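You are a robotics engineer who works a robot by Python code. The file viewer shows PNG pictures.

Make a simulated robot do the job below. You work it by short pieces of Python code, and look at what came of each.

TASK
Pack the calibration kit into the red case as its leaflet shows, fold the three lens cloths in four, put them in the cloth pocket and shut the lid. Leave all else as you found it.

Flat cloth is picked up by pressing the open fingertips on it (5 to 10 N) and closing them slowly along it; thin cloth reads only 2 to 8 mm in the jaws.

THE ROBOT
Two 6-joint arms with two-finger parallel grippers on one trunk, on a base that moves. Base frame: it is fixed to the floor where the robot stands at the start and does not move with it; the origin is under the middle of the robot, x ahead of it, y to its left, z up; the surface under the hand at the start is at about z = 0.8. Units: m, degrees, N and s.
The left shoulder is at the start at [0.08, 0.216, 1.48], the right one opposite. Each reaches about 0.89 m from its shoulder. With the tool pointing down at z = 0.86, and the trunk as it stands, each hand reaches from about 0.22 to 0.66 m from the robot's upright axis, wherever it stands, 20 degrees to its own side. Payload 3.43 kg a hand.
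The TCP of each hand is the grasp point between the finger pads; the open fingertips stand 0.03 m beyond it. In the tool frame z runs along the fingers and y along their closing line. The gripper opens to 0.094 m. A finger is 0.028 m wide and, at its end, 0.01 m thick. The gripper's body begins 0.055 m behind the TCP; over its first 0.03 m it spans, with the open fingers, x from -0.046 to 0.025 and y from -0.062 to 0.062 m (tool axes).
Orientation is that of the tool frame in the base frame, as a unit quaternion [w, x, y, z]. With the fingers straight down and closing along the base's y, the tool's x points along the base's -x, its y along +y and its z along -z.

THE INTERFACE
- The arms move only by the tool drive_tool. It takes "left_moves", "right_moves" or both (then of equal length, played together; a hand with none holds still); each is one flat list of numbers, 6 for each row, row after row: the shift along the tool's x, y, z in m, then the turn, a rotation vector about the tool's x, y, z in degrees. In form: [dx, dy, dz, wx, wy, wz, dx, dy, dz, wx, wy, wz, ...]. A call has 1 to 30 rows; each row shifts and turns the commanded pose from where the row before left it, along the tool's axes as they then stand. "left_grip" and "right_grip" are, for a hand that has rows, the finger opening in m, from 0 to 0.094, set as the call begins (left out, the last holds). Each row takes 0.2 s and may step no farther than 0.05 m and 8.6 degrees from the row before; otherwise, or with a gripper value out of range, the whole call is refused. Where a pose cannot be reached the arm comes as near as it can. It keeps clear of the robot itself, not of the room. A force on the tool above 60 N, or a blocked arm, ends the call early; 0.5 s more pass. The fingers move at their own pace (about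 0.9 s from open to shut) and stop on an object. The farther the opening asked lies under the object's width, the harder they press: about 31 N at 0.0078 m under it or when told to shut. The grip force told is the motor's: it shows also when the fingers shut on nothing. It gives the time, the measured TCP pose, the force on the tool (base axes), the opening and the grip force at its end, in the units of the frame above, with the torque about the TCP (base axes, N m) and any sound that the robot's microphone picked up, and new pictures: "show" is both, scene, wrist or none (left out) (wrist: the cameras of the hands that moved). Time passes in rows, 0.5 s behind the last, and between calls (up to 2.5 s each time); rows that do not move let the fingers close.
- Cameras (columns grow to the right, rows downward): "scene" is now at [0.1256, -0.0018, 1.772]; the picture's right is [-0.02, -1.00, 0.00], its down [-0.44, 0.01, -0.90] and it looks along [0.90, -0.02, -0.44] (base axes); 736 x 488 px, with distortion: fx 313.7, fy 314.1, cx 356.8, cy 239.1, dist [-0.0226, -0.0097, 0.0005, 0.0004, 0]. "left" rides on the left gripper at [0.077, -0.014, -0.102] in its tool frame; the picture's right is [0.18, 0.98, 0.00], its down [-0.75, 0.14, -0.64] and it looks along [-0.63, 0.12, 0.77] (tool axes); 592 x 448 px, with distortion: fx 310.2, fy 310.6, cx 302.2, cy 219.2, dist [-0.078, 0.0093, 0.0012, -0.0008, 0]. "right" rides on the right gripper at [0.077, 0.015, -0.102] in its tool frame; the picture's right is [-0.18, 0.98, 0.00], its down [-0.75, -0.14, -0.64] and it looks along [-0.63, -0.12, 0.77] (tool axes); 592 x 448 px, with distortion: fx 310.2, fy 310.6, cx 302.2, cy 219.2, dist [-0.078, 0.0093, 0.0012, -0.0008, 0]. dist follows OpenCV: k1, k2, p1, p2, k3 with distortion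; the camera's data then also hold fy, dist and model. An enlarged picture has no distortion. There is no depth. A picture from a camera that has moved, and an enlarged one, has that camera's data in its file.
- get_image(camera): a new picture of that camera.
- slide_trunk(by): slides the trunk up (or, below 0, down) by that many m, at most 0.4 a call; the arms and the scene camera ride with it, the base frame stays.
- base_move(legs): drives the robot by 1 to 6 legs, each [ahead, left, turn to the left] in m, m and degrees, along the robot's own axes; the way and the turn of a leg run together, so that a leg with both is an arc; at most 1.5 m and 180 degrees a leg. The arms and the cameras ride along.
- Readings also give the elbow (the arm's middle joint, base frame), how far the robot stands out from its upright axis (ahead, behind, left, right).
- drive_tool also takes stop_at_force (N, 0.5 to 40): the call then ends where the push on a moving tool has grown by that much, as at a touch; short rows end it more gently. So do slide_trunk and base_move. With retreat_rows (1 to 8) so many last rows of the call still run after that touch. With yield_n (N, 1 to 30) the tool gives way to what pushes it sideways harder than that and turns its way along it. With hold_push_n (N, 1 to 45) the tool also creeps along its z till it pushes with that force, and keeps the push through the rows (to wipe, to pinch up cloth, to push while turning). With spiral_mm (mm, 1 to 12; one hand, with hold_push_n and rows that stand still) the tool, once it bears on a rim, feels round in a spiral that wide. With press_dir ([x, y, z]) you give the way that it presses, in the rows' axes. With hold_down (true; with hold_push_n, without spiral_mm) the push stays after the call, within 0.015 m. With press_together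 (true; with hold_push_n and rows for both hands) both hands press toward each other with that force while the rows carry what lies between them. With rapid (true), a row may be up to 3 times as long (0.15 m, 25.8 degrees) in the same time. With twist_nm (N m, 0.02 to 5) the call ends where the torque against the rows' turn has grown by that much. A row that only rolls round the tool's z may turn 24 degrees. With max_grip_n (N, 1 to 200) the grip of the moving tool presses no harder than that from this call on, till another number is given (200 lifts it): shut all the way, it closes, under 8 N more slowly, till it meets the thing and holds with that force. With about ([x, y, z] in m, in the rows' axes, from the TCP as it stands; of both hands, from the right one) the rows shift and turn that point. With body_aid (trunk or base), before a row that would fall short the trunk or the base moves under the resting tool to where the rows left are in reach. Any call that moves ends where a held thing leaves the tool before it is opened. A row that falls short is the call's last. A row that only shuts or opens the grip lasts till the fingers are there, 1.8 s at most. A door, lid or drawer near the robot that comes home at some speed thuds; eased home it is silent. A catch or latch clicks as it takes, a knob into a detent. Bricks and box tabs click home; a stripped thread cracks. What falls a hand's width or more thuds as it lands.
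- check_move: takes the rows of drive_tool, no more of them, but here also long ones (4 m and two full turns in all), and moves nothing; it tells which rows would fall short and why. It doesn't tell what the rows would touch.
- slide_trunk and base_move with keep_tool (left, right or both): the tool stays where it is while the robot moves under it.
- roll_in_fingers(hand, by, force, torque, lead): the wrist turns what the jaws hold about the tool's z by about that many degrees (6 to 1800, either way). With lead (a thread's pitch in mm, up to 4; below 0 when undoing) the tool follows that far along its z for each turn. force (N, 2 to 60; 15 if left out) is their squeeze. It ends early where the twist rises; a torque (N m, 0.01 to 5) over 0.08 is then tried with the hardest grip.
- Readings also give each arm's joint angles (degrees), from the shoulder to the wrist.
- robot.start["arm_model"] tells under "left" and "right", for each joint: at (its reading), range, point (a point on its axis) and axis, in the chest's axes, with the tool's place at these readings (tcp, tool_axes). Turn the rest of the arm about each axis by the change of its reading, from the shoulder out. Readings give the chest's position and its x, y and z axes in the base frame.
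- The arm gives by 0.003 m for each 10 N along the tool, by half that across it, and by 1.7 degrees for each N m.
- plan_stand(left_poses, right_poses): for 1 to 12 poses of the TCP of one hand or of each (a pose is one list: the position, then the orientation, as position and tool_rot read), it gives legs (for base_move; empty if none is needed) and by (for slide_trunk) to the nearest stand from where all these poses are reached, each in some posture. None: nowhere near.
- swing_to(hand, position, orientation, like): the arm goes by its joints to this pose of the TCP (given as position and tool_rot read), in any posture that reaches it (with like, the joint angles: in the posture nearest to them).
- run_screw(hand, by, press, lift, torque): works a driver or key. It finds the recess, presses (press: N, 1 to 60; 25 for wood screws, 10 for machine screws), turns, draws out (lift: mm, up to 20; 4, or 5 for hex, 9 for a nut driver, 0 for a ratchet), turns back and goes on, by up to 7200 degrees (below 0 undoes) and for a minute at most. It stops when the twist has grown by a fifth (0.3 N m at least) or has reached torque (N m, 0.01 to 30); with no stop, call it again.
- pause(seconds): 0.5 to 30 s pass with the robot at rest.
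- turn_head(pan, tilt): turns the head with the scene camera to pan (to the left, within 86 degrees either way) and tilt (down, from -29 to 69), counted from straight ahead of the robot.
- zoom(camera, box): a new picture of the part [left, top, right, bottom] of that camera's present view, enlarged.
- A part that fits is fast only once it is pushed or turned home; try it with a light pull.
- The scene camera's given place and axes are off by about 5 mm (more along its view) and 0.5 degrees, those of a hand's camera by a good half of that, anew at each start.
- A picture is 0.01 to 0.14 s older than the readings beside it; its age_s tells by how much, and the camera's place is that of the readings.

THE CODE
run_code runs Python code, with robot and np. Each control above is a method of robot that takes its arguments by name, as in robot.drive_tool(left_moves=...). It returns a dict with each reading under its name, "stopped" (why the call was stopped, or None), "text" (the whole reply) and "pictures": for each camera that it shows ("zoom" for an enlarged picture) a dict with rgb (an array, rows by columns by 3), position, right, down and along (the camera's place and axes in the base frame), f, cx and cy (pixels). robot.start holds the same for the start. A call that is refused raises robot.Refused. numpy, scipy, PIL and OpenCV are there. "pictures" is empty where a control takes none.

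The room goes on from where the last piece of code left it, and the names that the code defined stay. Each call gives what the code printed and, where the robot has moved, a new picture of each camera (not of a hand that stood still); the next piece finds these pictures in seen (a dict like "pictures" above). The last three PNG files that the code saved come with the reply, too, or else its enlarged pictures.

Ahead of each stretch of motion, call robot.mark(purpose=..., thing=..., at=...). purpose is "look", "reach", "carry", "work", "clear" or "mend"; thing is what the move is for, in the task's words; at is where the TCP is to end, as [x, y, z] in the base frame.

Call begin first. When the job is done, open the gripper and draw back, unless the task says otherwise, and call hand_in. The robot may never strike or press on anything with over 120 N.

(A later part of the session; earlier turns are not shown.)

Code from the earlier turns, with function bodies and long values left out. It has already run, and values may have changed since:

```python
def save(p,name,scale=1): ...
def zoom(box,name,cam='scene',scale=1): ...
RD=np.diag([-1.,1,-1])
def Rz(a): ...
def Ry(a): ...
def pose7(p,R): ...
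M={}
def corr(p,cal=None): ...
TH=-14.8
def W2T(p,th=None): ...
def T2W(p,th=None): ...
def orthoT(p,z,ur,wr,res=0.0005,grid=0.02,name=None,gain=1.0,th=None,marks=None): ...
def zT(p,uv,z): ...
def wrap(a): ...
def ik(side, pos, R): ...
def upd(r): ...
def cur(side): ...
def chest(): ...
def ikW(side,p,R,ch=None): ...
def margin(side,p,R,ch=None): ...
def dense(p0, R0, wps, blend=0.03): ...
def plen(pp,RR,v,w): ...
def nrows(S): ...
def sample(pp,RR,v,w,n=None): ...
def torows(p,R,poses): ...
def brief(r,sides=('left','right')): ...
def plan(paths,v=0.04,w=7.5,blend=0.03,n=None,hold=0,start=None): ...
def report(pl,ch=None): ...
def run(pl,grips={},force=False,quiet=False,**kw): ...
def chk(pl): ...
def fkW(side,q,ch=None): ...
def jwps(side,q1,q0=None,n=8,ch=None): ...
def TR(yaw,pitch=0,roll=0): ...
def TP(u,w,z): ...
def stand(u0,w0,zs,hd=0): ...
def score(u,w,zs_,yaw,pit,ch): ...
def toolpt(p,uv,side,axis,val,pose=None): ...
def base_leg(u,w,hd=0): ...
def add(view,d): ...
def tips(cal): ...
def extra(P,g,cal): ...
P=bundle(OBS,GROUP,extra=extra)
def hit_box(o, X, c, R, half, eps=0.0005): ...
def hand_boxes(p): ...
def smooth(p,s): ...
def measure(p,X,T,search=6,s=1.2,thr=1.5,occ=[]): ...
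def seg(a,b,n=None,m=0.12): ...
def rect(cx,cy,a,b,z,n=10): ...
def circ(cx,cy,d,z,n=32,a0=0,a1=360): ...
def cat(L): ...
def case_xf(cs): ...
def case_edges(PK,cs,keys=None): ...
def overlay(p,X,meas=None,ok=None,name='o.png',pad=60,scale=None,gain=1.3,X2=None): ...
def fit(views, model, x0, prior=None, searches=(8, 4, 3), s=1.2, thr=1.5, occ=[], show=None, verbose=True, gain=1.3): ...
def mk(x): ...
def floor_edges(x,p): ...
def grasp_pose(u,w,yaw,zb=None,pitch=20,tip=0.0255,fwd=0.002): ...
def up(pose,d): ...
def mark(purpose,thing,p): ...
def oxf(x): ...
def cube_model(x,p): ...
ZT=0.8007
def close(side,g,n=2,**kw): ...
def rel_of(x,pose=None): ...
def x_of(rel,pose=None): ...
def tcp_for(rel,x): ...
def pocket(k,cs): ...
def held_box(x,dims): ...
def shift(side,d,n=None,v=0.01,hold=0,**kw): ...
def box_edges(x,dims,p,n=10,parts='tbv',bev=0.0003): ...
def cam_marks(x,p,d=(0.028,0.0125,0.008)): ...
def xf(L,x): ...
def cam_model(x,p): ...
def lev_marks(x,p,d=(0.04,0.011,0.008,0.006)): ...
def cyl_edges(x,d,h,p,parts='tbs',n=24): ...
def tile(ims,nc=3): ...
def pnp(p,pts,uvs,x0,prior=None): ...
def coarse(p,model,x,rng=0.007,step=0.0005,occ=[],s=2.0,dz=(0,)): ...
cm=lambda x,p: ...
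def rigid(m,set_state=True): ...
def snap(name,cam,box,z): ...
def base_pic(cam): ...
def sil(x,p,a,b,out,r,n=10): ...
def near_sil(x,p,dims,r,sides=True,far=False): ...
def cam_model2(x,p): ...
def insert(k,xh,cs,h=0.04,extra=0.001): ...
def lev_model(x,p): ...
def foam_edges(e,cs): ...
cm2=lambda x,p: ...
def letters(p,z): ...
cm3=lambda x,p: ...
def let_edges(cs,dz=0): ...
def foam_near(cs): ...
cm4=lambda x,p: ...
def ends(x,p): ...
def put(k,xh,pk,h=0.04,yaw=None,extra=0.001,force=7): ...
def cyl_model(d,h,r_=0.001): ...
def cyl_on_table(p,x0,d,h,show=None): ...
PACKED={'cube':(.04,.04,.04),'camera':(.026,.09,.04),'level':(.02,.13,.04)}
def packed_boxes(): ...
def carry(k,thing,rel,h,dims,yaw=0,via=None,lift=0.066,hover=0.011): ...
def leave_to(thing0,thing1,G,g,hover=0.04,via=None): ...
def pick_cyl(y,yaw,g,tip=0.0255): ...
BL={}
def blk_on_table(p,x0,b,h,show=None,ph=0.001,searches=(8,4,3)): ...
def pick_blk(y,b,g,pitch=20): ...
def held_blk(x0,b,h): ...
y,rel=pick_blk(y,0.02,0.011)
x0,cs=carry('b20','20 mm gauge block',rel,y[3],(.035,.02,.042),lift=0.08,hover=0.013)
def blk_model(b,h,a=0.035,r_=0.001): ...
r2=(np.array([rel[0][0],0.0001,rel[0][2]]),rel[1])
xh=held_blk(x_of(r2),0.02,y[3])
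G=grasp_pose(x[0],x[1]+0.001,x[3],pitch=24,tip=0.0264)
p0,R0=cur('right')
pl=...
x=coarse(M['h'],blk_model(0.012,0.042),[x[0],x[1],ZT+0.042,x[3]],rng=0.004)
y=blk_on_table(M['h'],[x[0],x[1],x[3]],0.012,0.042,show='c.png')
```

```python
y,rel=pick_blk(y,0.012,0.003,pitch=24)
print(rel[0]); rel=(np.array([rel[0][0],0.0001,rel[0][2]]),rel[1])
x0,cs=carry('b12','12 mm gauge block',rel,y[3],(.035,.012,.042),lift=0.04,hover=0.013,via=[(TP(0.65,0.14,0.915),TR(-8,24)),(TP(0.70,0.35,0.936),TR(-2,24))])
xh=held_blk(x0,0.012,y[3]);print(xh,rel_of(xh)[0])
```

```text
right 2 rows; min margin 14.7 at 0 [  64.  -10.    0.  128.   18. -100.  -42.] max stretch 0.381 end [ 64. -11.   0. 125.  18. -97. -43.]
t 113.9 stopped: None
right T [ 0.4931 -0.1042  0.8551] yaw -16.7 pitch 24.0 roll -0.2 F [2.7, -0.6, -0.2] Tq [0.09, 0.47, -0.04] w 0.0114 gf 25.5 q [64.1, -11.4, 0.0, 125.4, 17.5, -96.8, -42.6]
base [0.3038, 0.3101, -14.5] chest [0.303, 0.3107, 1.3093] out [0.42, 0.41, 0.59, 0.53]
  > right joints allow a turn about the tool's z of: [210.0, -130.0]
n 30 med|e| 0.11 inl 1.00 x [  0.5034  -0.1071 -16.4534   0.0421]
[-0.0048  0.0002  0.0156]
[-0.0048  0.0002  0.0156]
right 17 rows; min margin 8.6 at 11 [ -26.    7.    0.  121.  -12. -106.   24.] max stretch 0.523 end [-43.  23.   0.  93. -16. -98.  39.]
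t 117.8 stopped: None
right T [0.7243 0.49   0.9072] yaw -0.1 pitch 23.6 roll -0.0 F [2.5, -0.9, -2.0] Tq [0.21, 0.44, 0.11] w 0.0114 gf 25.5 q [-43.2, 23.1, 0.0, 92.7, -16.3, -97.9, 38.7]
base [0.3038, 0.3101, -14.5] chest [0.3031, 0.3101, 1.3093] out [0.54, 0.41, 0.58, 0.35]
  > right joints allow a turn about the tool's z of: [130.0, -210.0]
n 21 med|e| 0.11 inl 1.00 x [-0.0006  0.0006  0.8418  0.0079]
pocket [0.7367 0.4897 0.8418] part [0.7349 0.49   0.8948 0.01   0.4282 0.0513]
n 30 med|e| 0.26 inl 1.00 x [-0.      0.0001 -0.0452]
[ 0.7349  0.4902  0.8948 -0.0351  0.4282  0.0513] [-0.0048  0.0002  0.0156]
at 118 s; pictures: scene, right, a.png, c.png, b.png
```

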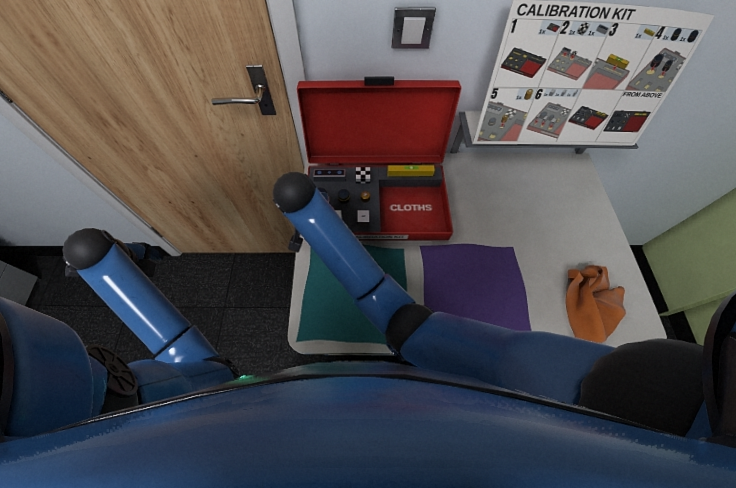

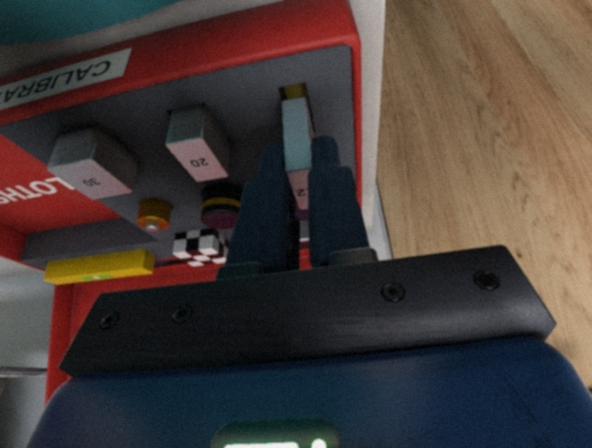

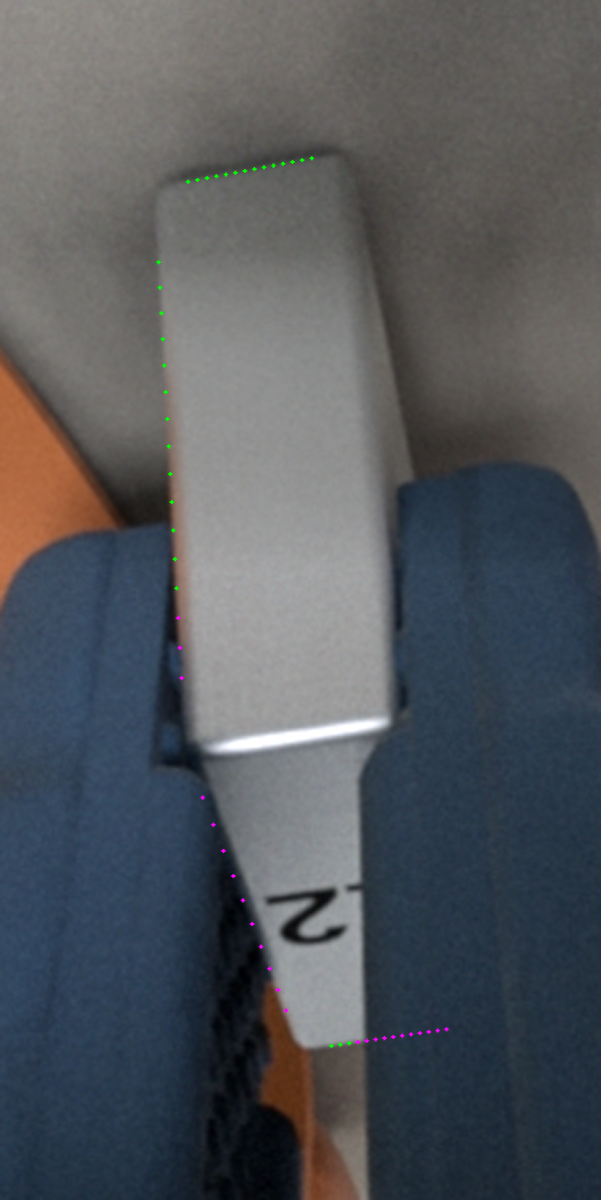

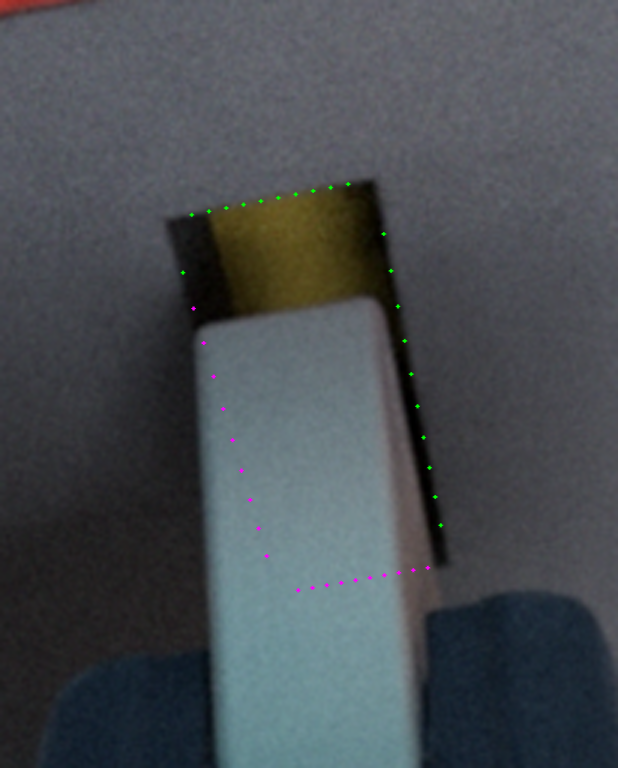

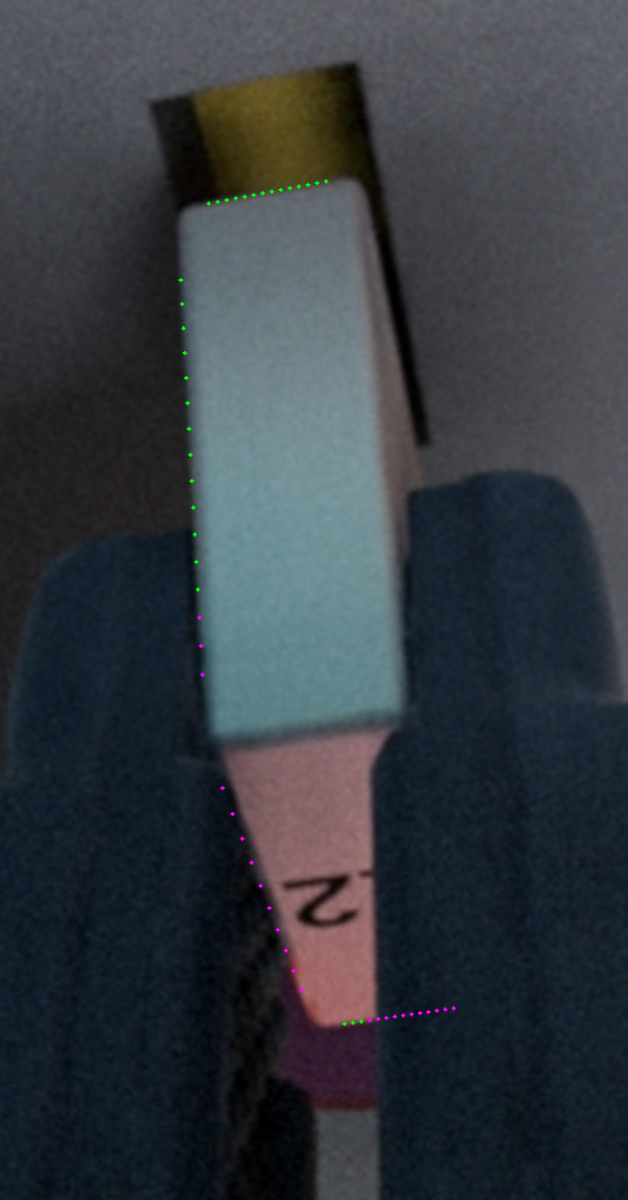

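```python
gap=put('b12',xh,pocket('b12',cs)-[0.0003,0.0001,0],h=y[3],yaw=0)
orthoT(corr(M['s3']),0.802,(0.38,0.72),(-0.37,0.56),res=0.0006,grid=0.05,name='a.png',gain=1.4)
orthoT(corr(M['s3']),0.805,(0.40,0.66),(-0.34,-0.08),res=0.00025,grid=0.02,name='b.png',gain=1.4);
```

```text
t 119.5 stopped: None
right T [0.7262 0.4892 0.8772] yaw -0.3 pitch 24.1 roll -0.1 F [2.4, -1.0, -1.1] Tq [0.05, 0.38, 0.15] w 0.0114 gf 25.8 q [-43.0, 21.6, 0.0, 89.3, -16.4, -92.8, 40.0]
base [0.3038, 0.3101, -14.5] chest [0.3032, 0.3107, 1.3093] out [0.54, 0.41, 0.59, 0.35]
  > right joints allow a turn about the tool's z of: [130.0, -210.0]
top now [ 0.737   0.4894  0.8649 -0.129  -0.0834 -0.0182] pocket [0.7364 0.4896 0.8418] gap mm -0.8
at 120 s; pictures: scene, right, a.png, b.png
```

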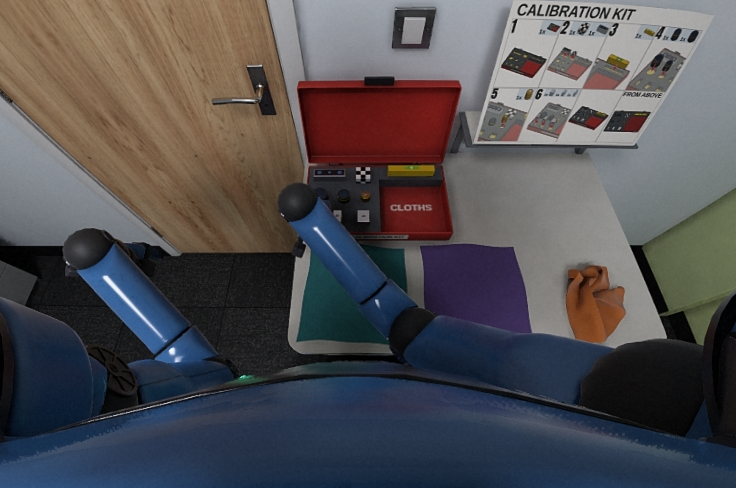

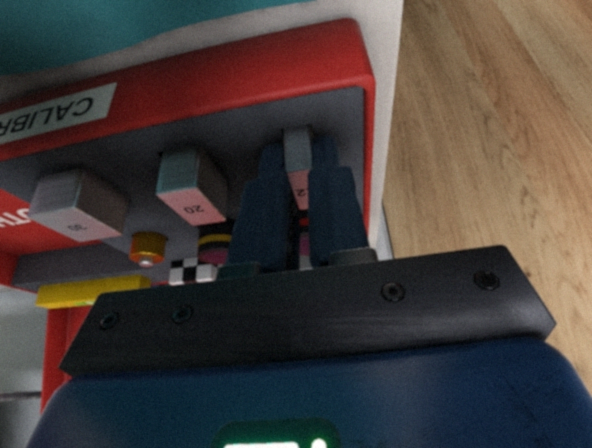

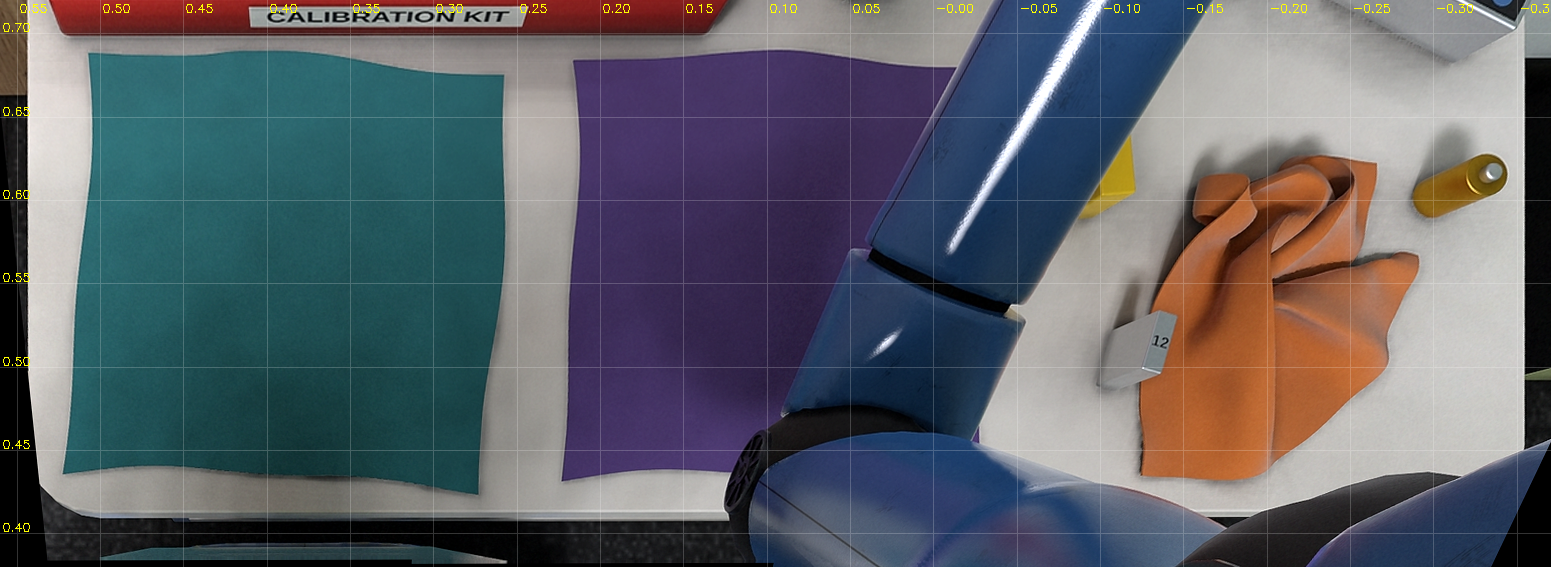

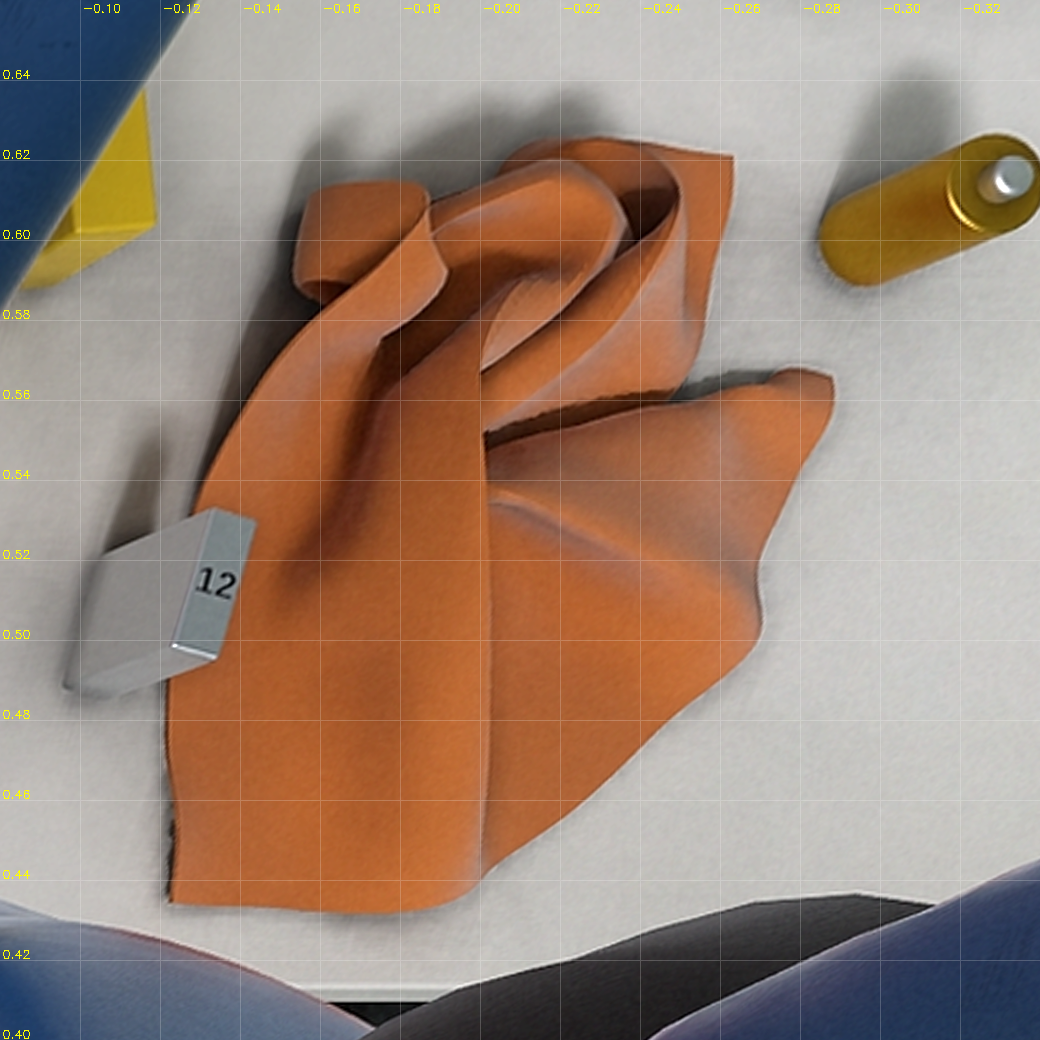

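```python
def CR_(yaw,tilt=0,head=0):
    # tool with closing axis set by yaw; fingers tilted outward (toward heading head) by tilt
    return Rz(TH+head)@Ry(-tilt)@Rz(yaw-head)@RD
def tipP(u,w,z,yaw,tilt=0,head=0):
    R=CR_(yaw,tilt,head); return TP(u,w,z)-0.03*R[:,2],R
for u0 in(0.08,0.11,0.14):
  for zs in(1.36,1.40,1.44):
    ch=stand(u0,0.39,zs);out=[]
    for nm,P_ in(('pinch',tipP(0.556,0.30,0.802,90)),('hov',tipP(0.556,0.30,0.85,90)),('top',tipP(0.62,0.30,0.935,90,10)),('end',tipP(0.485,0.30,0.812,90,40)),('p2',tipP(0.54,0.39,0.804,0)),('l2',tipP(0.56,0.38,0.94,0,0)),('over',tipP(0.85,0.231,0.97,90,18)),('in',tipP(0.85,0.231,0.92,90,18)),('fin',tipP(0.735,0.231,0.82,90,22))):
        m,d,q=margin('right',*P_,ch);out.append('%s %.0f/%.2f'%(nm,m,d))
    print(u0,zs,' | '.join(out))
TE=np.array([W2T(P[k]) for k in('tFL','tFR','tNR','tNL')]);print(TE)
PU=np.array([W2T(P[k]) for k in('pFL','pFR','pNR','pNL')]);print(PU)
```

```text
0.08 1.36 pinch 13/0.53 | hov 5/0.50 | top 2/0.48 | end 31/0.43 | p2 14/0.54 | l2 -8/0.49 | over 30/0.64 | in 38/0.66 | fin 40/0.59
0.08 1.4 pinch 20/0.55 | hov 12/0.52 | top 9/0.50 | end 39/0.46 | p2 21/0.57 | l2 -1/0.50 | over 36/0.65 | in 33/0.67 | fin 48/0.61
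0.08 1.44 pinch 28/0.58 | hov 19/0.55 | top 16/0.52 | end 46/0.50 | p2 29/0.59 | l2 5/0.52 | over 36/0.67 | in 11/0.69 | fin 54/0.63
0.11 1.36 pinch 12/0.50 | hov 4/0.48 | top 0/0.45 | end 29/0.41 | p2 13/0.52 | l2 -10/0.46 | over 24/0.61 | in 32/0.63 | fin 38/0.56
0.11 1.4 pinch 19/0.53 | hov 11/0.50 | top 7/0.47 | end 37/0.45 | p2 20/0.55 | l2 -3/0.48 | over 30/0.63 | in 39/0.64 | fin 45/0.59
0.11 1.44 pinch 27/0.56 | hov 18/0.53 | top 14/0.49 | end 42/0.49 | p2 27/0.57 | l2 4/0.50 | over 37/0.64 | in 40/0.66 | fin 53/0.61
0.14 1.36 pinch 11/0.48 | hov 3/0.45 | top -1/0.43 | end 27/0.41 | p2 12/0.50 | l2 -11/0.44 | over 19/0.58 | in 27/0.60 | fin 36/0.54
0.14 1.4 pinch 19/0.51 | hov 10/0.48 | top 6/0.45 | end 35/0.44 | p2 19/0.53 | l2 -5/0.46 | over 25/0.60 | in 33/0.62 | fin 43/0.56
0.14 1.44 pinch 26/0.54 | hov 17/0.51 | top 13/0.47 | end 39/0.48 | p2 26/0.56 | l2 2/0.48 | over 32/0.61 | in 41/0.63 | fin 50/0.59
[[0.6882 0.5067 0.8032]
 [0.6753 0.2576 0.8029]
 [0.4239 0.2732 0.8031]
 [0.4358 0.5221 0.8031]]
[[ 0.6836  0.2163  0.8032]
 [ 0.6797 -0.033   0.8031]
 [ 0.4281 -0.0264  0.803 ]
 [ 0.4317  0.2226  0.8031]]
at 120 s; pictures: none, as the robot has not moved
```

```python
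PACKED['b12']=(.035,.012,.042)
p0,R0=cur('right')
mark('clear','12 mm gauge block',p0+[0,0,0.14])
close('right',0.022,n=1)
r=upd(robot.slide_trunk(by=0.14))
mark('reach','teal lens cloth',TP(0.5525,0.30,0.832))
r=upd(robot.base_move(legs=[base_leg(0.11,0.39)])); brief(r)
c,C=chest(); print(W2T(c),np.degrees(np.arctan2(C[1,0],C[0,0])))
YW=-3.0
PL=tipP(0.564,0.48,0.802,-90+YW);PR=tipP(0.5525,0.30,0.802,90+YW)
pl=plan({'left':[up(PL,0.075),up(PL,0.03)],'right':[up(PR,0.075),up(PR,0.03)]},v=0.045,w=8)
report(pl);chk(pl)
for s in pl: print([round(margin(s,*a)[0]) for a in pl[s]])
```

```text
t 124.4 stopped: None
left T [0.4675 0.8875 1.0065] yaw -90.4 pitch -7.8 roll 8.0 F [-0.7, 1.5, 0.7] Tq [-0.25, -0.03, -0.1] w 0.0939 gf 0.1 q [45.1, 3.8, 0.0, 114.3, 0.1, -106.9, -135.0]
right T [0.6191 0.4994 1.0181] yaw -0.4 pitch 24.2 roll -0.0 F [1.1, 0.0, -2.5] Tq [0.0, 0.19, 0.04] w 0.0224 gf 0.1 q [-43.1, 21.6, 0.0, 89.3, -16.4, -92.8, 40.0]
base [0.2062, 0.3515, -14.7] chest [0.2018, 0.3497, 1.4495] out [0.54, 0.35, 0.59, 0.36]
[0.1058 0.3896 1.4495] -14.785265148891183
left 13 rows; min margin 8.2 at 0 [  42.    2.    0.  115.   -0. -107. -132.] max stretch 0.553 end [-18.   7.   0.  85.   0. -92. -75.]
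right 13 rows; min margin 15.3 at 10 [ -20.    6.    0.   96.    1. -100.  -61.] max stretch 0.545 end [-19.   5.   0.  87.   0. -92. -68.]
every row is in reach
[8, 8, 9, 9, 9, 10, 10, 11, 12, 13, 14, 20, 23]
[22, 22, 22, 22, 21, 20, 19, 18, 17, 16, 15, 19, 23]
at 124 s; pictures: scene, right, left
```

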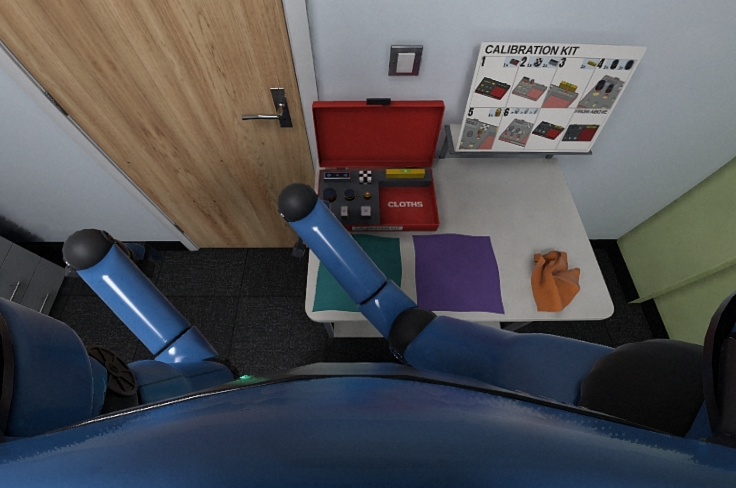

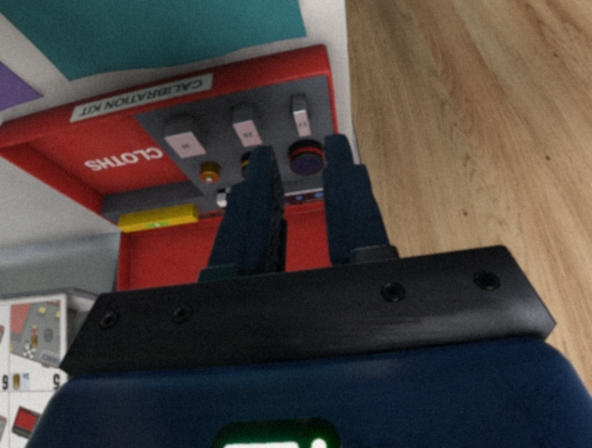

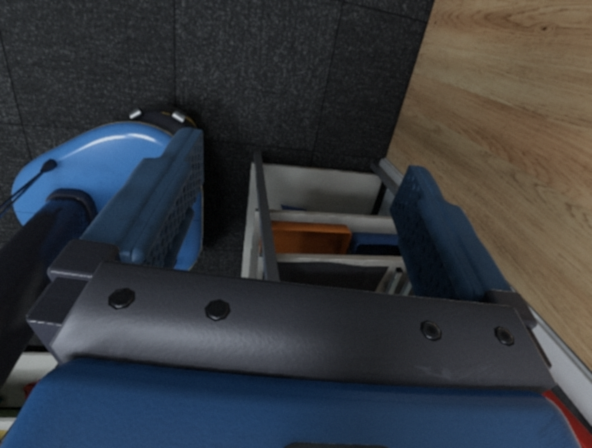

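```python
snap('s5','scene',[400,220,620,325],6); save(M['s5'],'a.png')
mark('reach','teal lens cloth',PR[0])
pl=plan({'left':[up(PL,0.07),up(PL,0.014)],'right':[up(PR,0.07),up(PR,0.014)]},v=0.045,w=8)
r=run(pl,{'left':0.044,'right':0.044})
print(W2T(cur('left')[0]-PL[0]),W2T(cur('right')[0]-PR[0]))
```

```text
left 14 rows; min margin 8.2 at 0 [  42.    2.    0.  115.   -0. -107. -133.] max stretch 0.564 end [-18.   7.   0.  82.   0. -89. -75.]
right 14 rows; min margin 16.3 at 11 [-20.   5.   0.  94.   0. -99. -64.] max stretch 0.557 end [-19.   5.   0.  84.   0. -89. -68.]
t 128.1 stopped: None
left T [0.5662 0.4799 0.845 ] yaw -92.9 pitch 0.1 roll 0.1 F [2.0, -0.8, 0.3] Tq [0.12, 0.43, -0.06] w 0.0438 gf 0.2 q [-18.3, 6.9, 0.0, 81.8, 0.1, -88.6, -74.6]
right T [0.5539 0.2996 0.8454] yaw 86.7 pitch -0.0 roll 0.2 F [-0.2, -1.2, 0.0] Tq [0.26, 0.08, -0.05] w 0.0444 gf 0.1 q [-19.0, 5.2, 0.0, 84.0, 0.1, -89.4, -67.8]
base [0.2063, 0.346, -14.7] chest [0.2048, 0.3487, 1.4494] out [0.51, 0.35, 0.36, 0.36]
  > left joints allow a turn about the tool's z of: [90.0, -240.0]
  > right joints allow a turn about the tool's z of: [240.0, -100.0]
[ 0.0022 -0.0001  0.013 ] [ 0.0014 -0.0004  0.0134]
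at 128 s; pictures: scene, right, left, a.png
```

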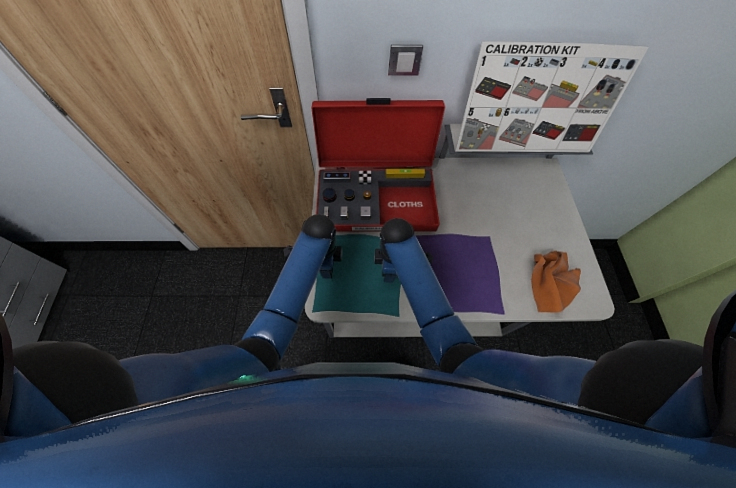

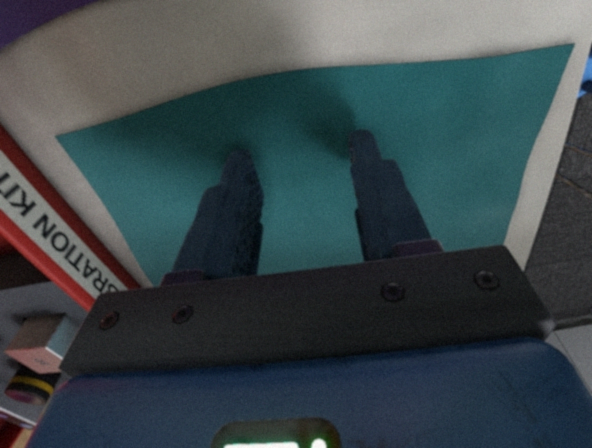

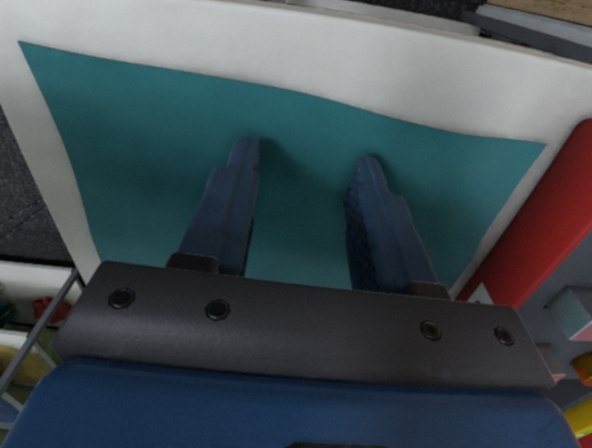

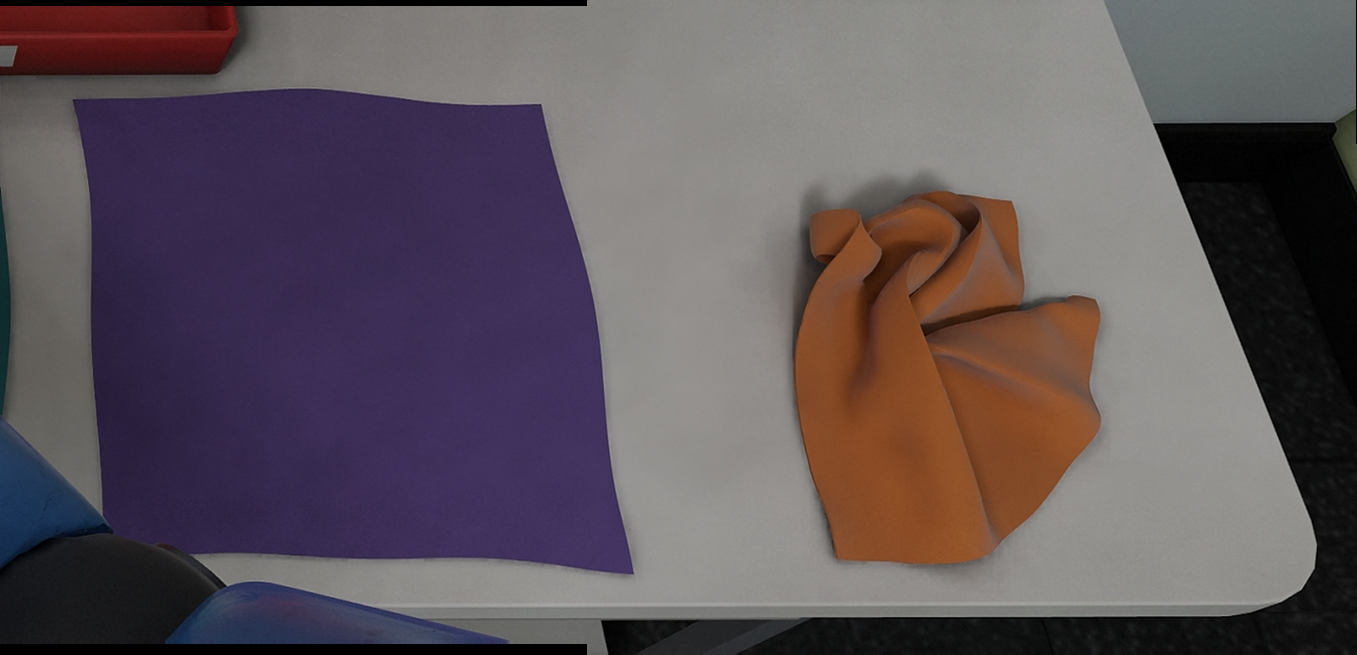

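```python
br,bl=base_pic('right'),base_pic('left')
cr=zT(corr(br),[(56,135),(575,43)],0.802);cl=zT(corr(bl),[(19,41),(546,143)],0.802)
print(cr,cr.mean(0),cl,cl.mean(0))
def both(dl=None,dr=None,n=1,hold=0,**kw):
    a={}
    for s,d in(('left',dl),('right',dr)):
        if d is None: continue
        p,R=cur(s); a[s+'_moves']=[float(x) for x in (list(R.T@T2W(d)/n)+[0,0,0])*n+[0]*6*hold]
    return upd(robot.drive_tool(**a,**kw))
mark('work','teal lens cloth',PR[0])
r=both([-0.001,0,-0.011],[-0.001,0,-0.0115],n=2); brief(r)
r=both([0,0,0],[0,0,0],n=4,hold_push_n=7); brief(r)
```

```text
[[0.6764 0.2566 0.802 ]
 [0.4236 0.2727 0.802 ]] [0.55   0.2647 0.802 ] [[0.4358 0.5237 0.802 ]
 [0.69   0.508  0.802 ]] [0.5629 0.5159 0.802 ]
t 129.5 stopped: None
left T [0.5646 0.4798 0.8351] yaw -92.9 pitch 0.1 roll 0.1 F [1.8, 0.9, 0.9] Tq [-0.11, 0.36, -0.01] w 0.0438 gf 0.0 q [-18.4, 6.9, 0.0, 80.0, 0.1, -86.8, -74.5]
right T [0.5529 0.3003 0.8336] yaw 86.7 pitch 0.1 roll 0.2 F [0.2, -1.0, 0.2] Tq [0.22, 0.03, -0.17] w 0.0444 gf 0.1 q [-19.1, 5.4, 0.0, 81.6, 0.1, -87.2, -67.6]
base [0.2063, 0.346, -14.7] chest [0.2046, 0.3485, 1.4494] out [0.5, 0.35, 0.36, 0.36]
  > left joints allow a turn about the tool's z of: [90.0, -240.0]
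  > right joints allow a turn about the tool's z of: [240.0, -100.0]
t 130.5 stopped: None
left T [0.5646 0.4796 0.8312] yaw -92.9 pitch -0.0 roll 0.2 F [0.3, 1.5, 9.6] Tq [0.11, 0.43, -0.13] w 0.0438 gf 0.2 q [-18.4, 7.4, 0.0, 78.6, 0.0, -85.9, -74.5]
right T [0.5528 0.3004 0.8314] yaw 86.7 pitch 0.0 roll 0.0 F [-0.2, -1.7, 7.2] Tq [0.18, 0.01, -0.18] w 0.0442 gf 0.0 q [-19.1, 5.6, 0.0, 80.8, 0.1, -86.5, -67.6]
base [0.2063, 0.346, -14.7] chest [0.2025, 0.349, 1.4497] out [0.5, 0.35, 0.36, 0.36]
  > left joints allow a turn about the tool's z of: [90.0, -240.0]
  > right joints allow a turn about the tool's z of: [240.0, -100.0]
at 131 s; pictures: scene, right, left
```

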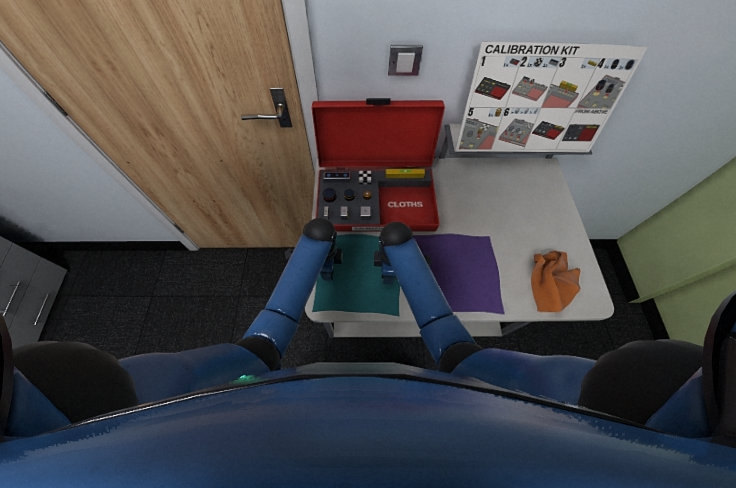

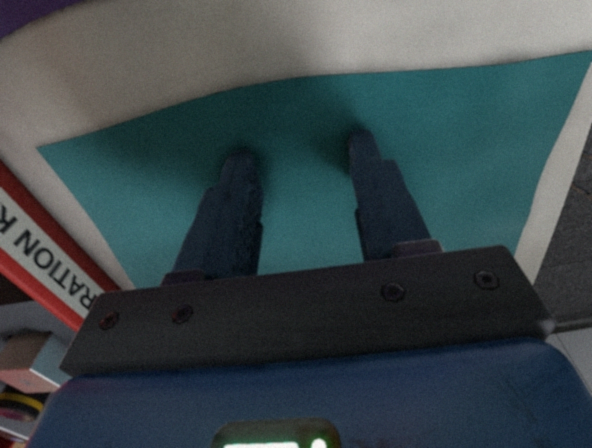

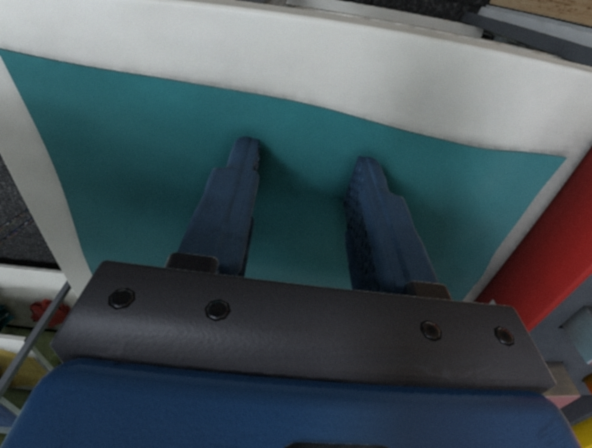

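```python
r=both([0,0,0],[0,0,0],n=6,hold_push_n=7,left_grip=0.0,right_grip=0.0,max_grip_n=25); brief(r)
a=zoom([130,40,470,297],'a.png',cam='right',scale=1.6)
a=zoom([130,40,470,297],'b.png',cam='left',scale=1.6)
a=zoom([290,215,430,325],'c.png',scale=1.5)
```

```text
t 133.3 stopped: None
left T [0.565  0.4794 0.8312] yaw -92.9 pitch -0.2 roll 0.3 F [0.9, 0.7, 8.7] Tq [0.16, 0.18, -0.04] w 0.0022 gf 30.9 q [-18.5, 7.3, 0.0, 78.7, -0.2, -85.9, -74.4]
right T [0.5527 0.3007 0.8315] yaw 87.0 pitch 0.1 roll -0.1 F [0.6, -1.2, 6.2] Tq [0.07, 0.22, -0.16] w 0.0022 gf 30.8 q [-19.1, 5.5, 0.0, 81.0, 0.1, -86.4, -67.9]
base [0.2063, 0.346, -14.7] chest [0.2028, 0.3491, 1.4495] out [0.51, 0.35, 0.36, 0.36]
  > left joints allow a turn about the tool's z of: [90.0, -240.0]
  > right joints allow a turn about the tool's z of: [240.0, -100.0]
at 133 s; pictures: scene, right, left, a.png, b.png, c.png
```

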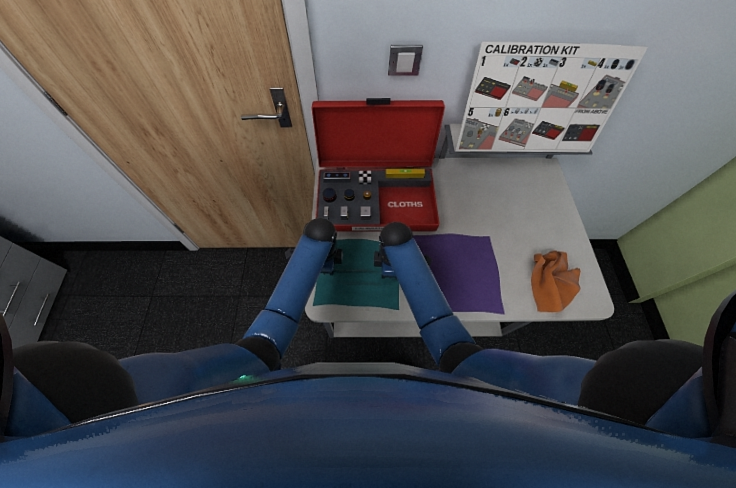

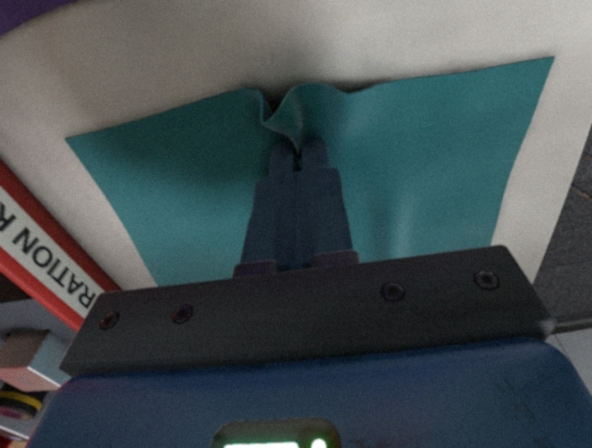

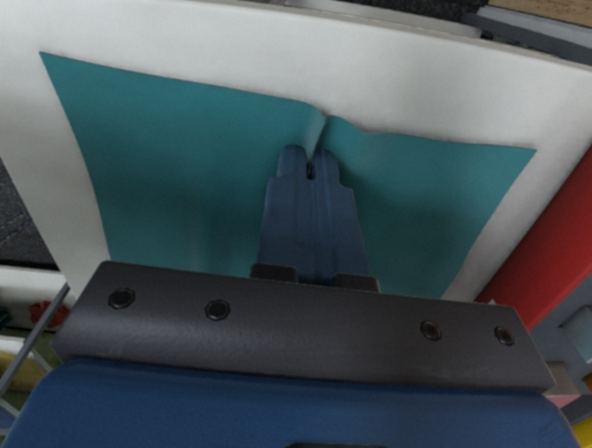

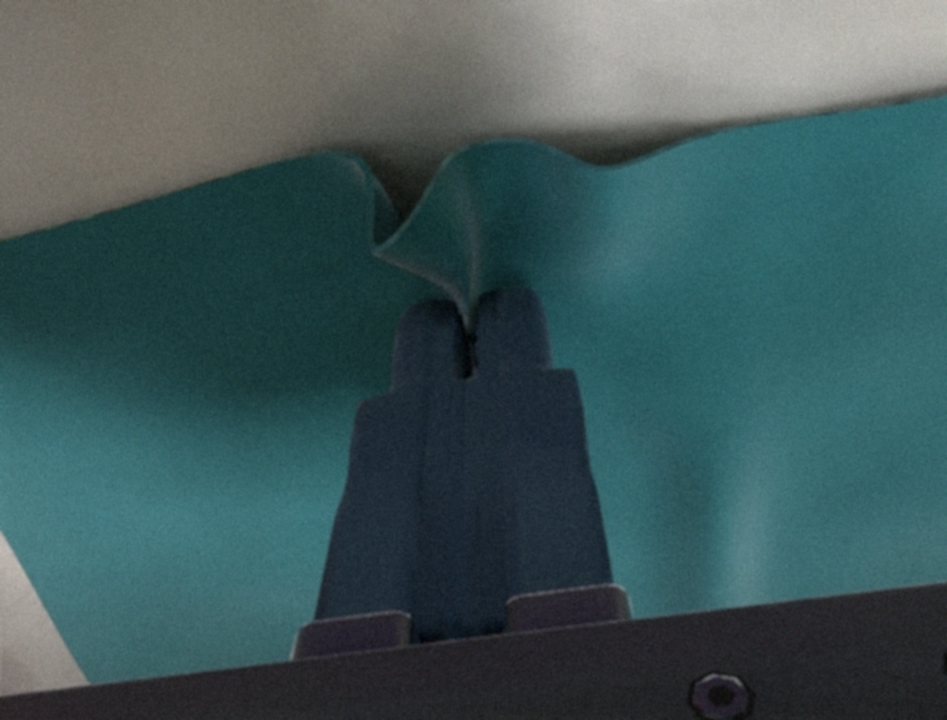

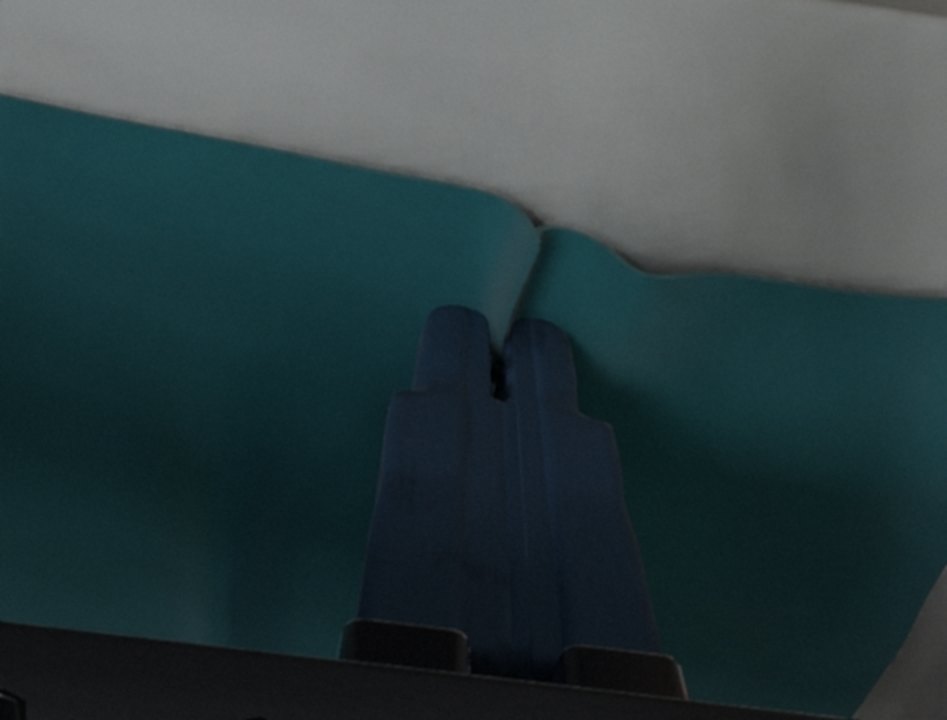

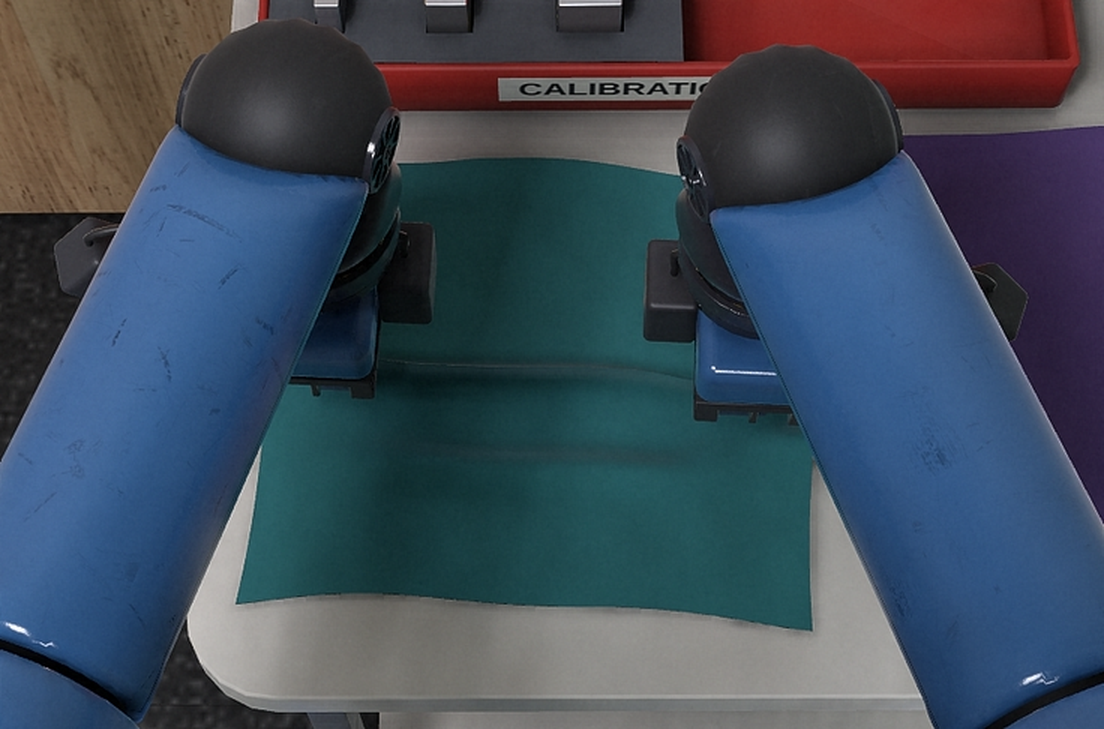

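```python
br,bl=base_pic('right'),base_pic('left')
print(zT(corr(br),[(66,138),(554,57)],0.802),zT(corr(bl),[(40,53),(536,150)],0.802))
def pair(u,w,z,half=0.09,tilt=0,yaw=0):
    d=np.array([-np.sin(np.radians(yaw)),np.cos(np.radians(yaw))])*half
    return tipP(u+d[0],w+d[1],z,-90+yaw,tilt,yaw),tipP(u-d[0],w-d[1],z,90+yaw,tilt,yaw)
def pairplan(L,**kw):
    return plan({'left':[a[0] for a in L],'right':[a[1] for a in L]},**kw)
half=np.linalg.norm(cur('left')[0]-cur('right')[0])/2;print(half)
L=[pair(0.560,0.39,0.87,half,0,-3),pair(0.575,0.39,0.915,half,3,-1.5),pair(0.612,0.39,0.930,half,8,0)]
mark('work','teal lens cloth',L[-1][1][0])
r=run(pairplan(L,v=0.022,w=5,blend=0.02))
a=zoom([0,0,592,300],'a.png',cam='right',scale=1.6)
a=zoom([0,0,592,300],'b.png',cam='left',scale=1.6)
a=zoom([290,200,430,310],'c.png',scale=1.5)
```

```text
[[0.659  0.2579 0.802 ]
 [0.4417 0.2723 0.802 ]] [[0.4535 0.5229 0.802 ]
 [0.6734 0.5081 0.802 ]]
0.08958854558480119
left 8 rows; min margin 12.4 at 5 [ -18.    8.    0.   98.   -1. -103.  -73.] max stretch 0.566 end [ -18.   10.    0.   98.   -2. -100.  -73.]
right 8 rows; min margin 12.2 at 5 [ -19.    7.    0.   99.   -1. -103.  -71.] max stretch 0.558 end [ -18.   10.    0.   98.   -2. -100.  -73.]
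t 135.5 stopped: None
left T [0.6076 0.4811 0.956 ] yaw -90.1 pitch 0.6 roll 7.8 F [1.2, -1.3, -0.6] Tq [0.13, 0.26, -0.02] w 0.0022 gf 30.9 q [-17.3, 9.4, 0.0, 98.2, -1.8, -100.0, -73.4]
right T [0.6082 0.3007 0.9552] yaw 90.1 pitch -0.1 roll -7.7 F [0.2, 0.4, -1.3] Tq [0.15, 0.16, 0.13] w 0.0022 gf 31.5 q [-18.0, 9.8, 0.0, 97.6, -2.5, -100.1, -72.7]
base [0.2063, 0.346, -14.7] chest [0.2042, 0.3486, 1.4494] out [0.54, 0.35, 0.36, 0.36]
  > left joints allow a turn about the tool's z of: [90.0, -240.0]
  > right joints allow a turn about the tool's z of: [240.0, -100.0]
at 137 s; pictures: scene, right, left, a.png, b.png, c.png
```

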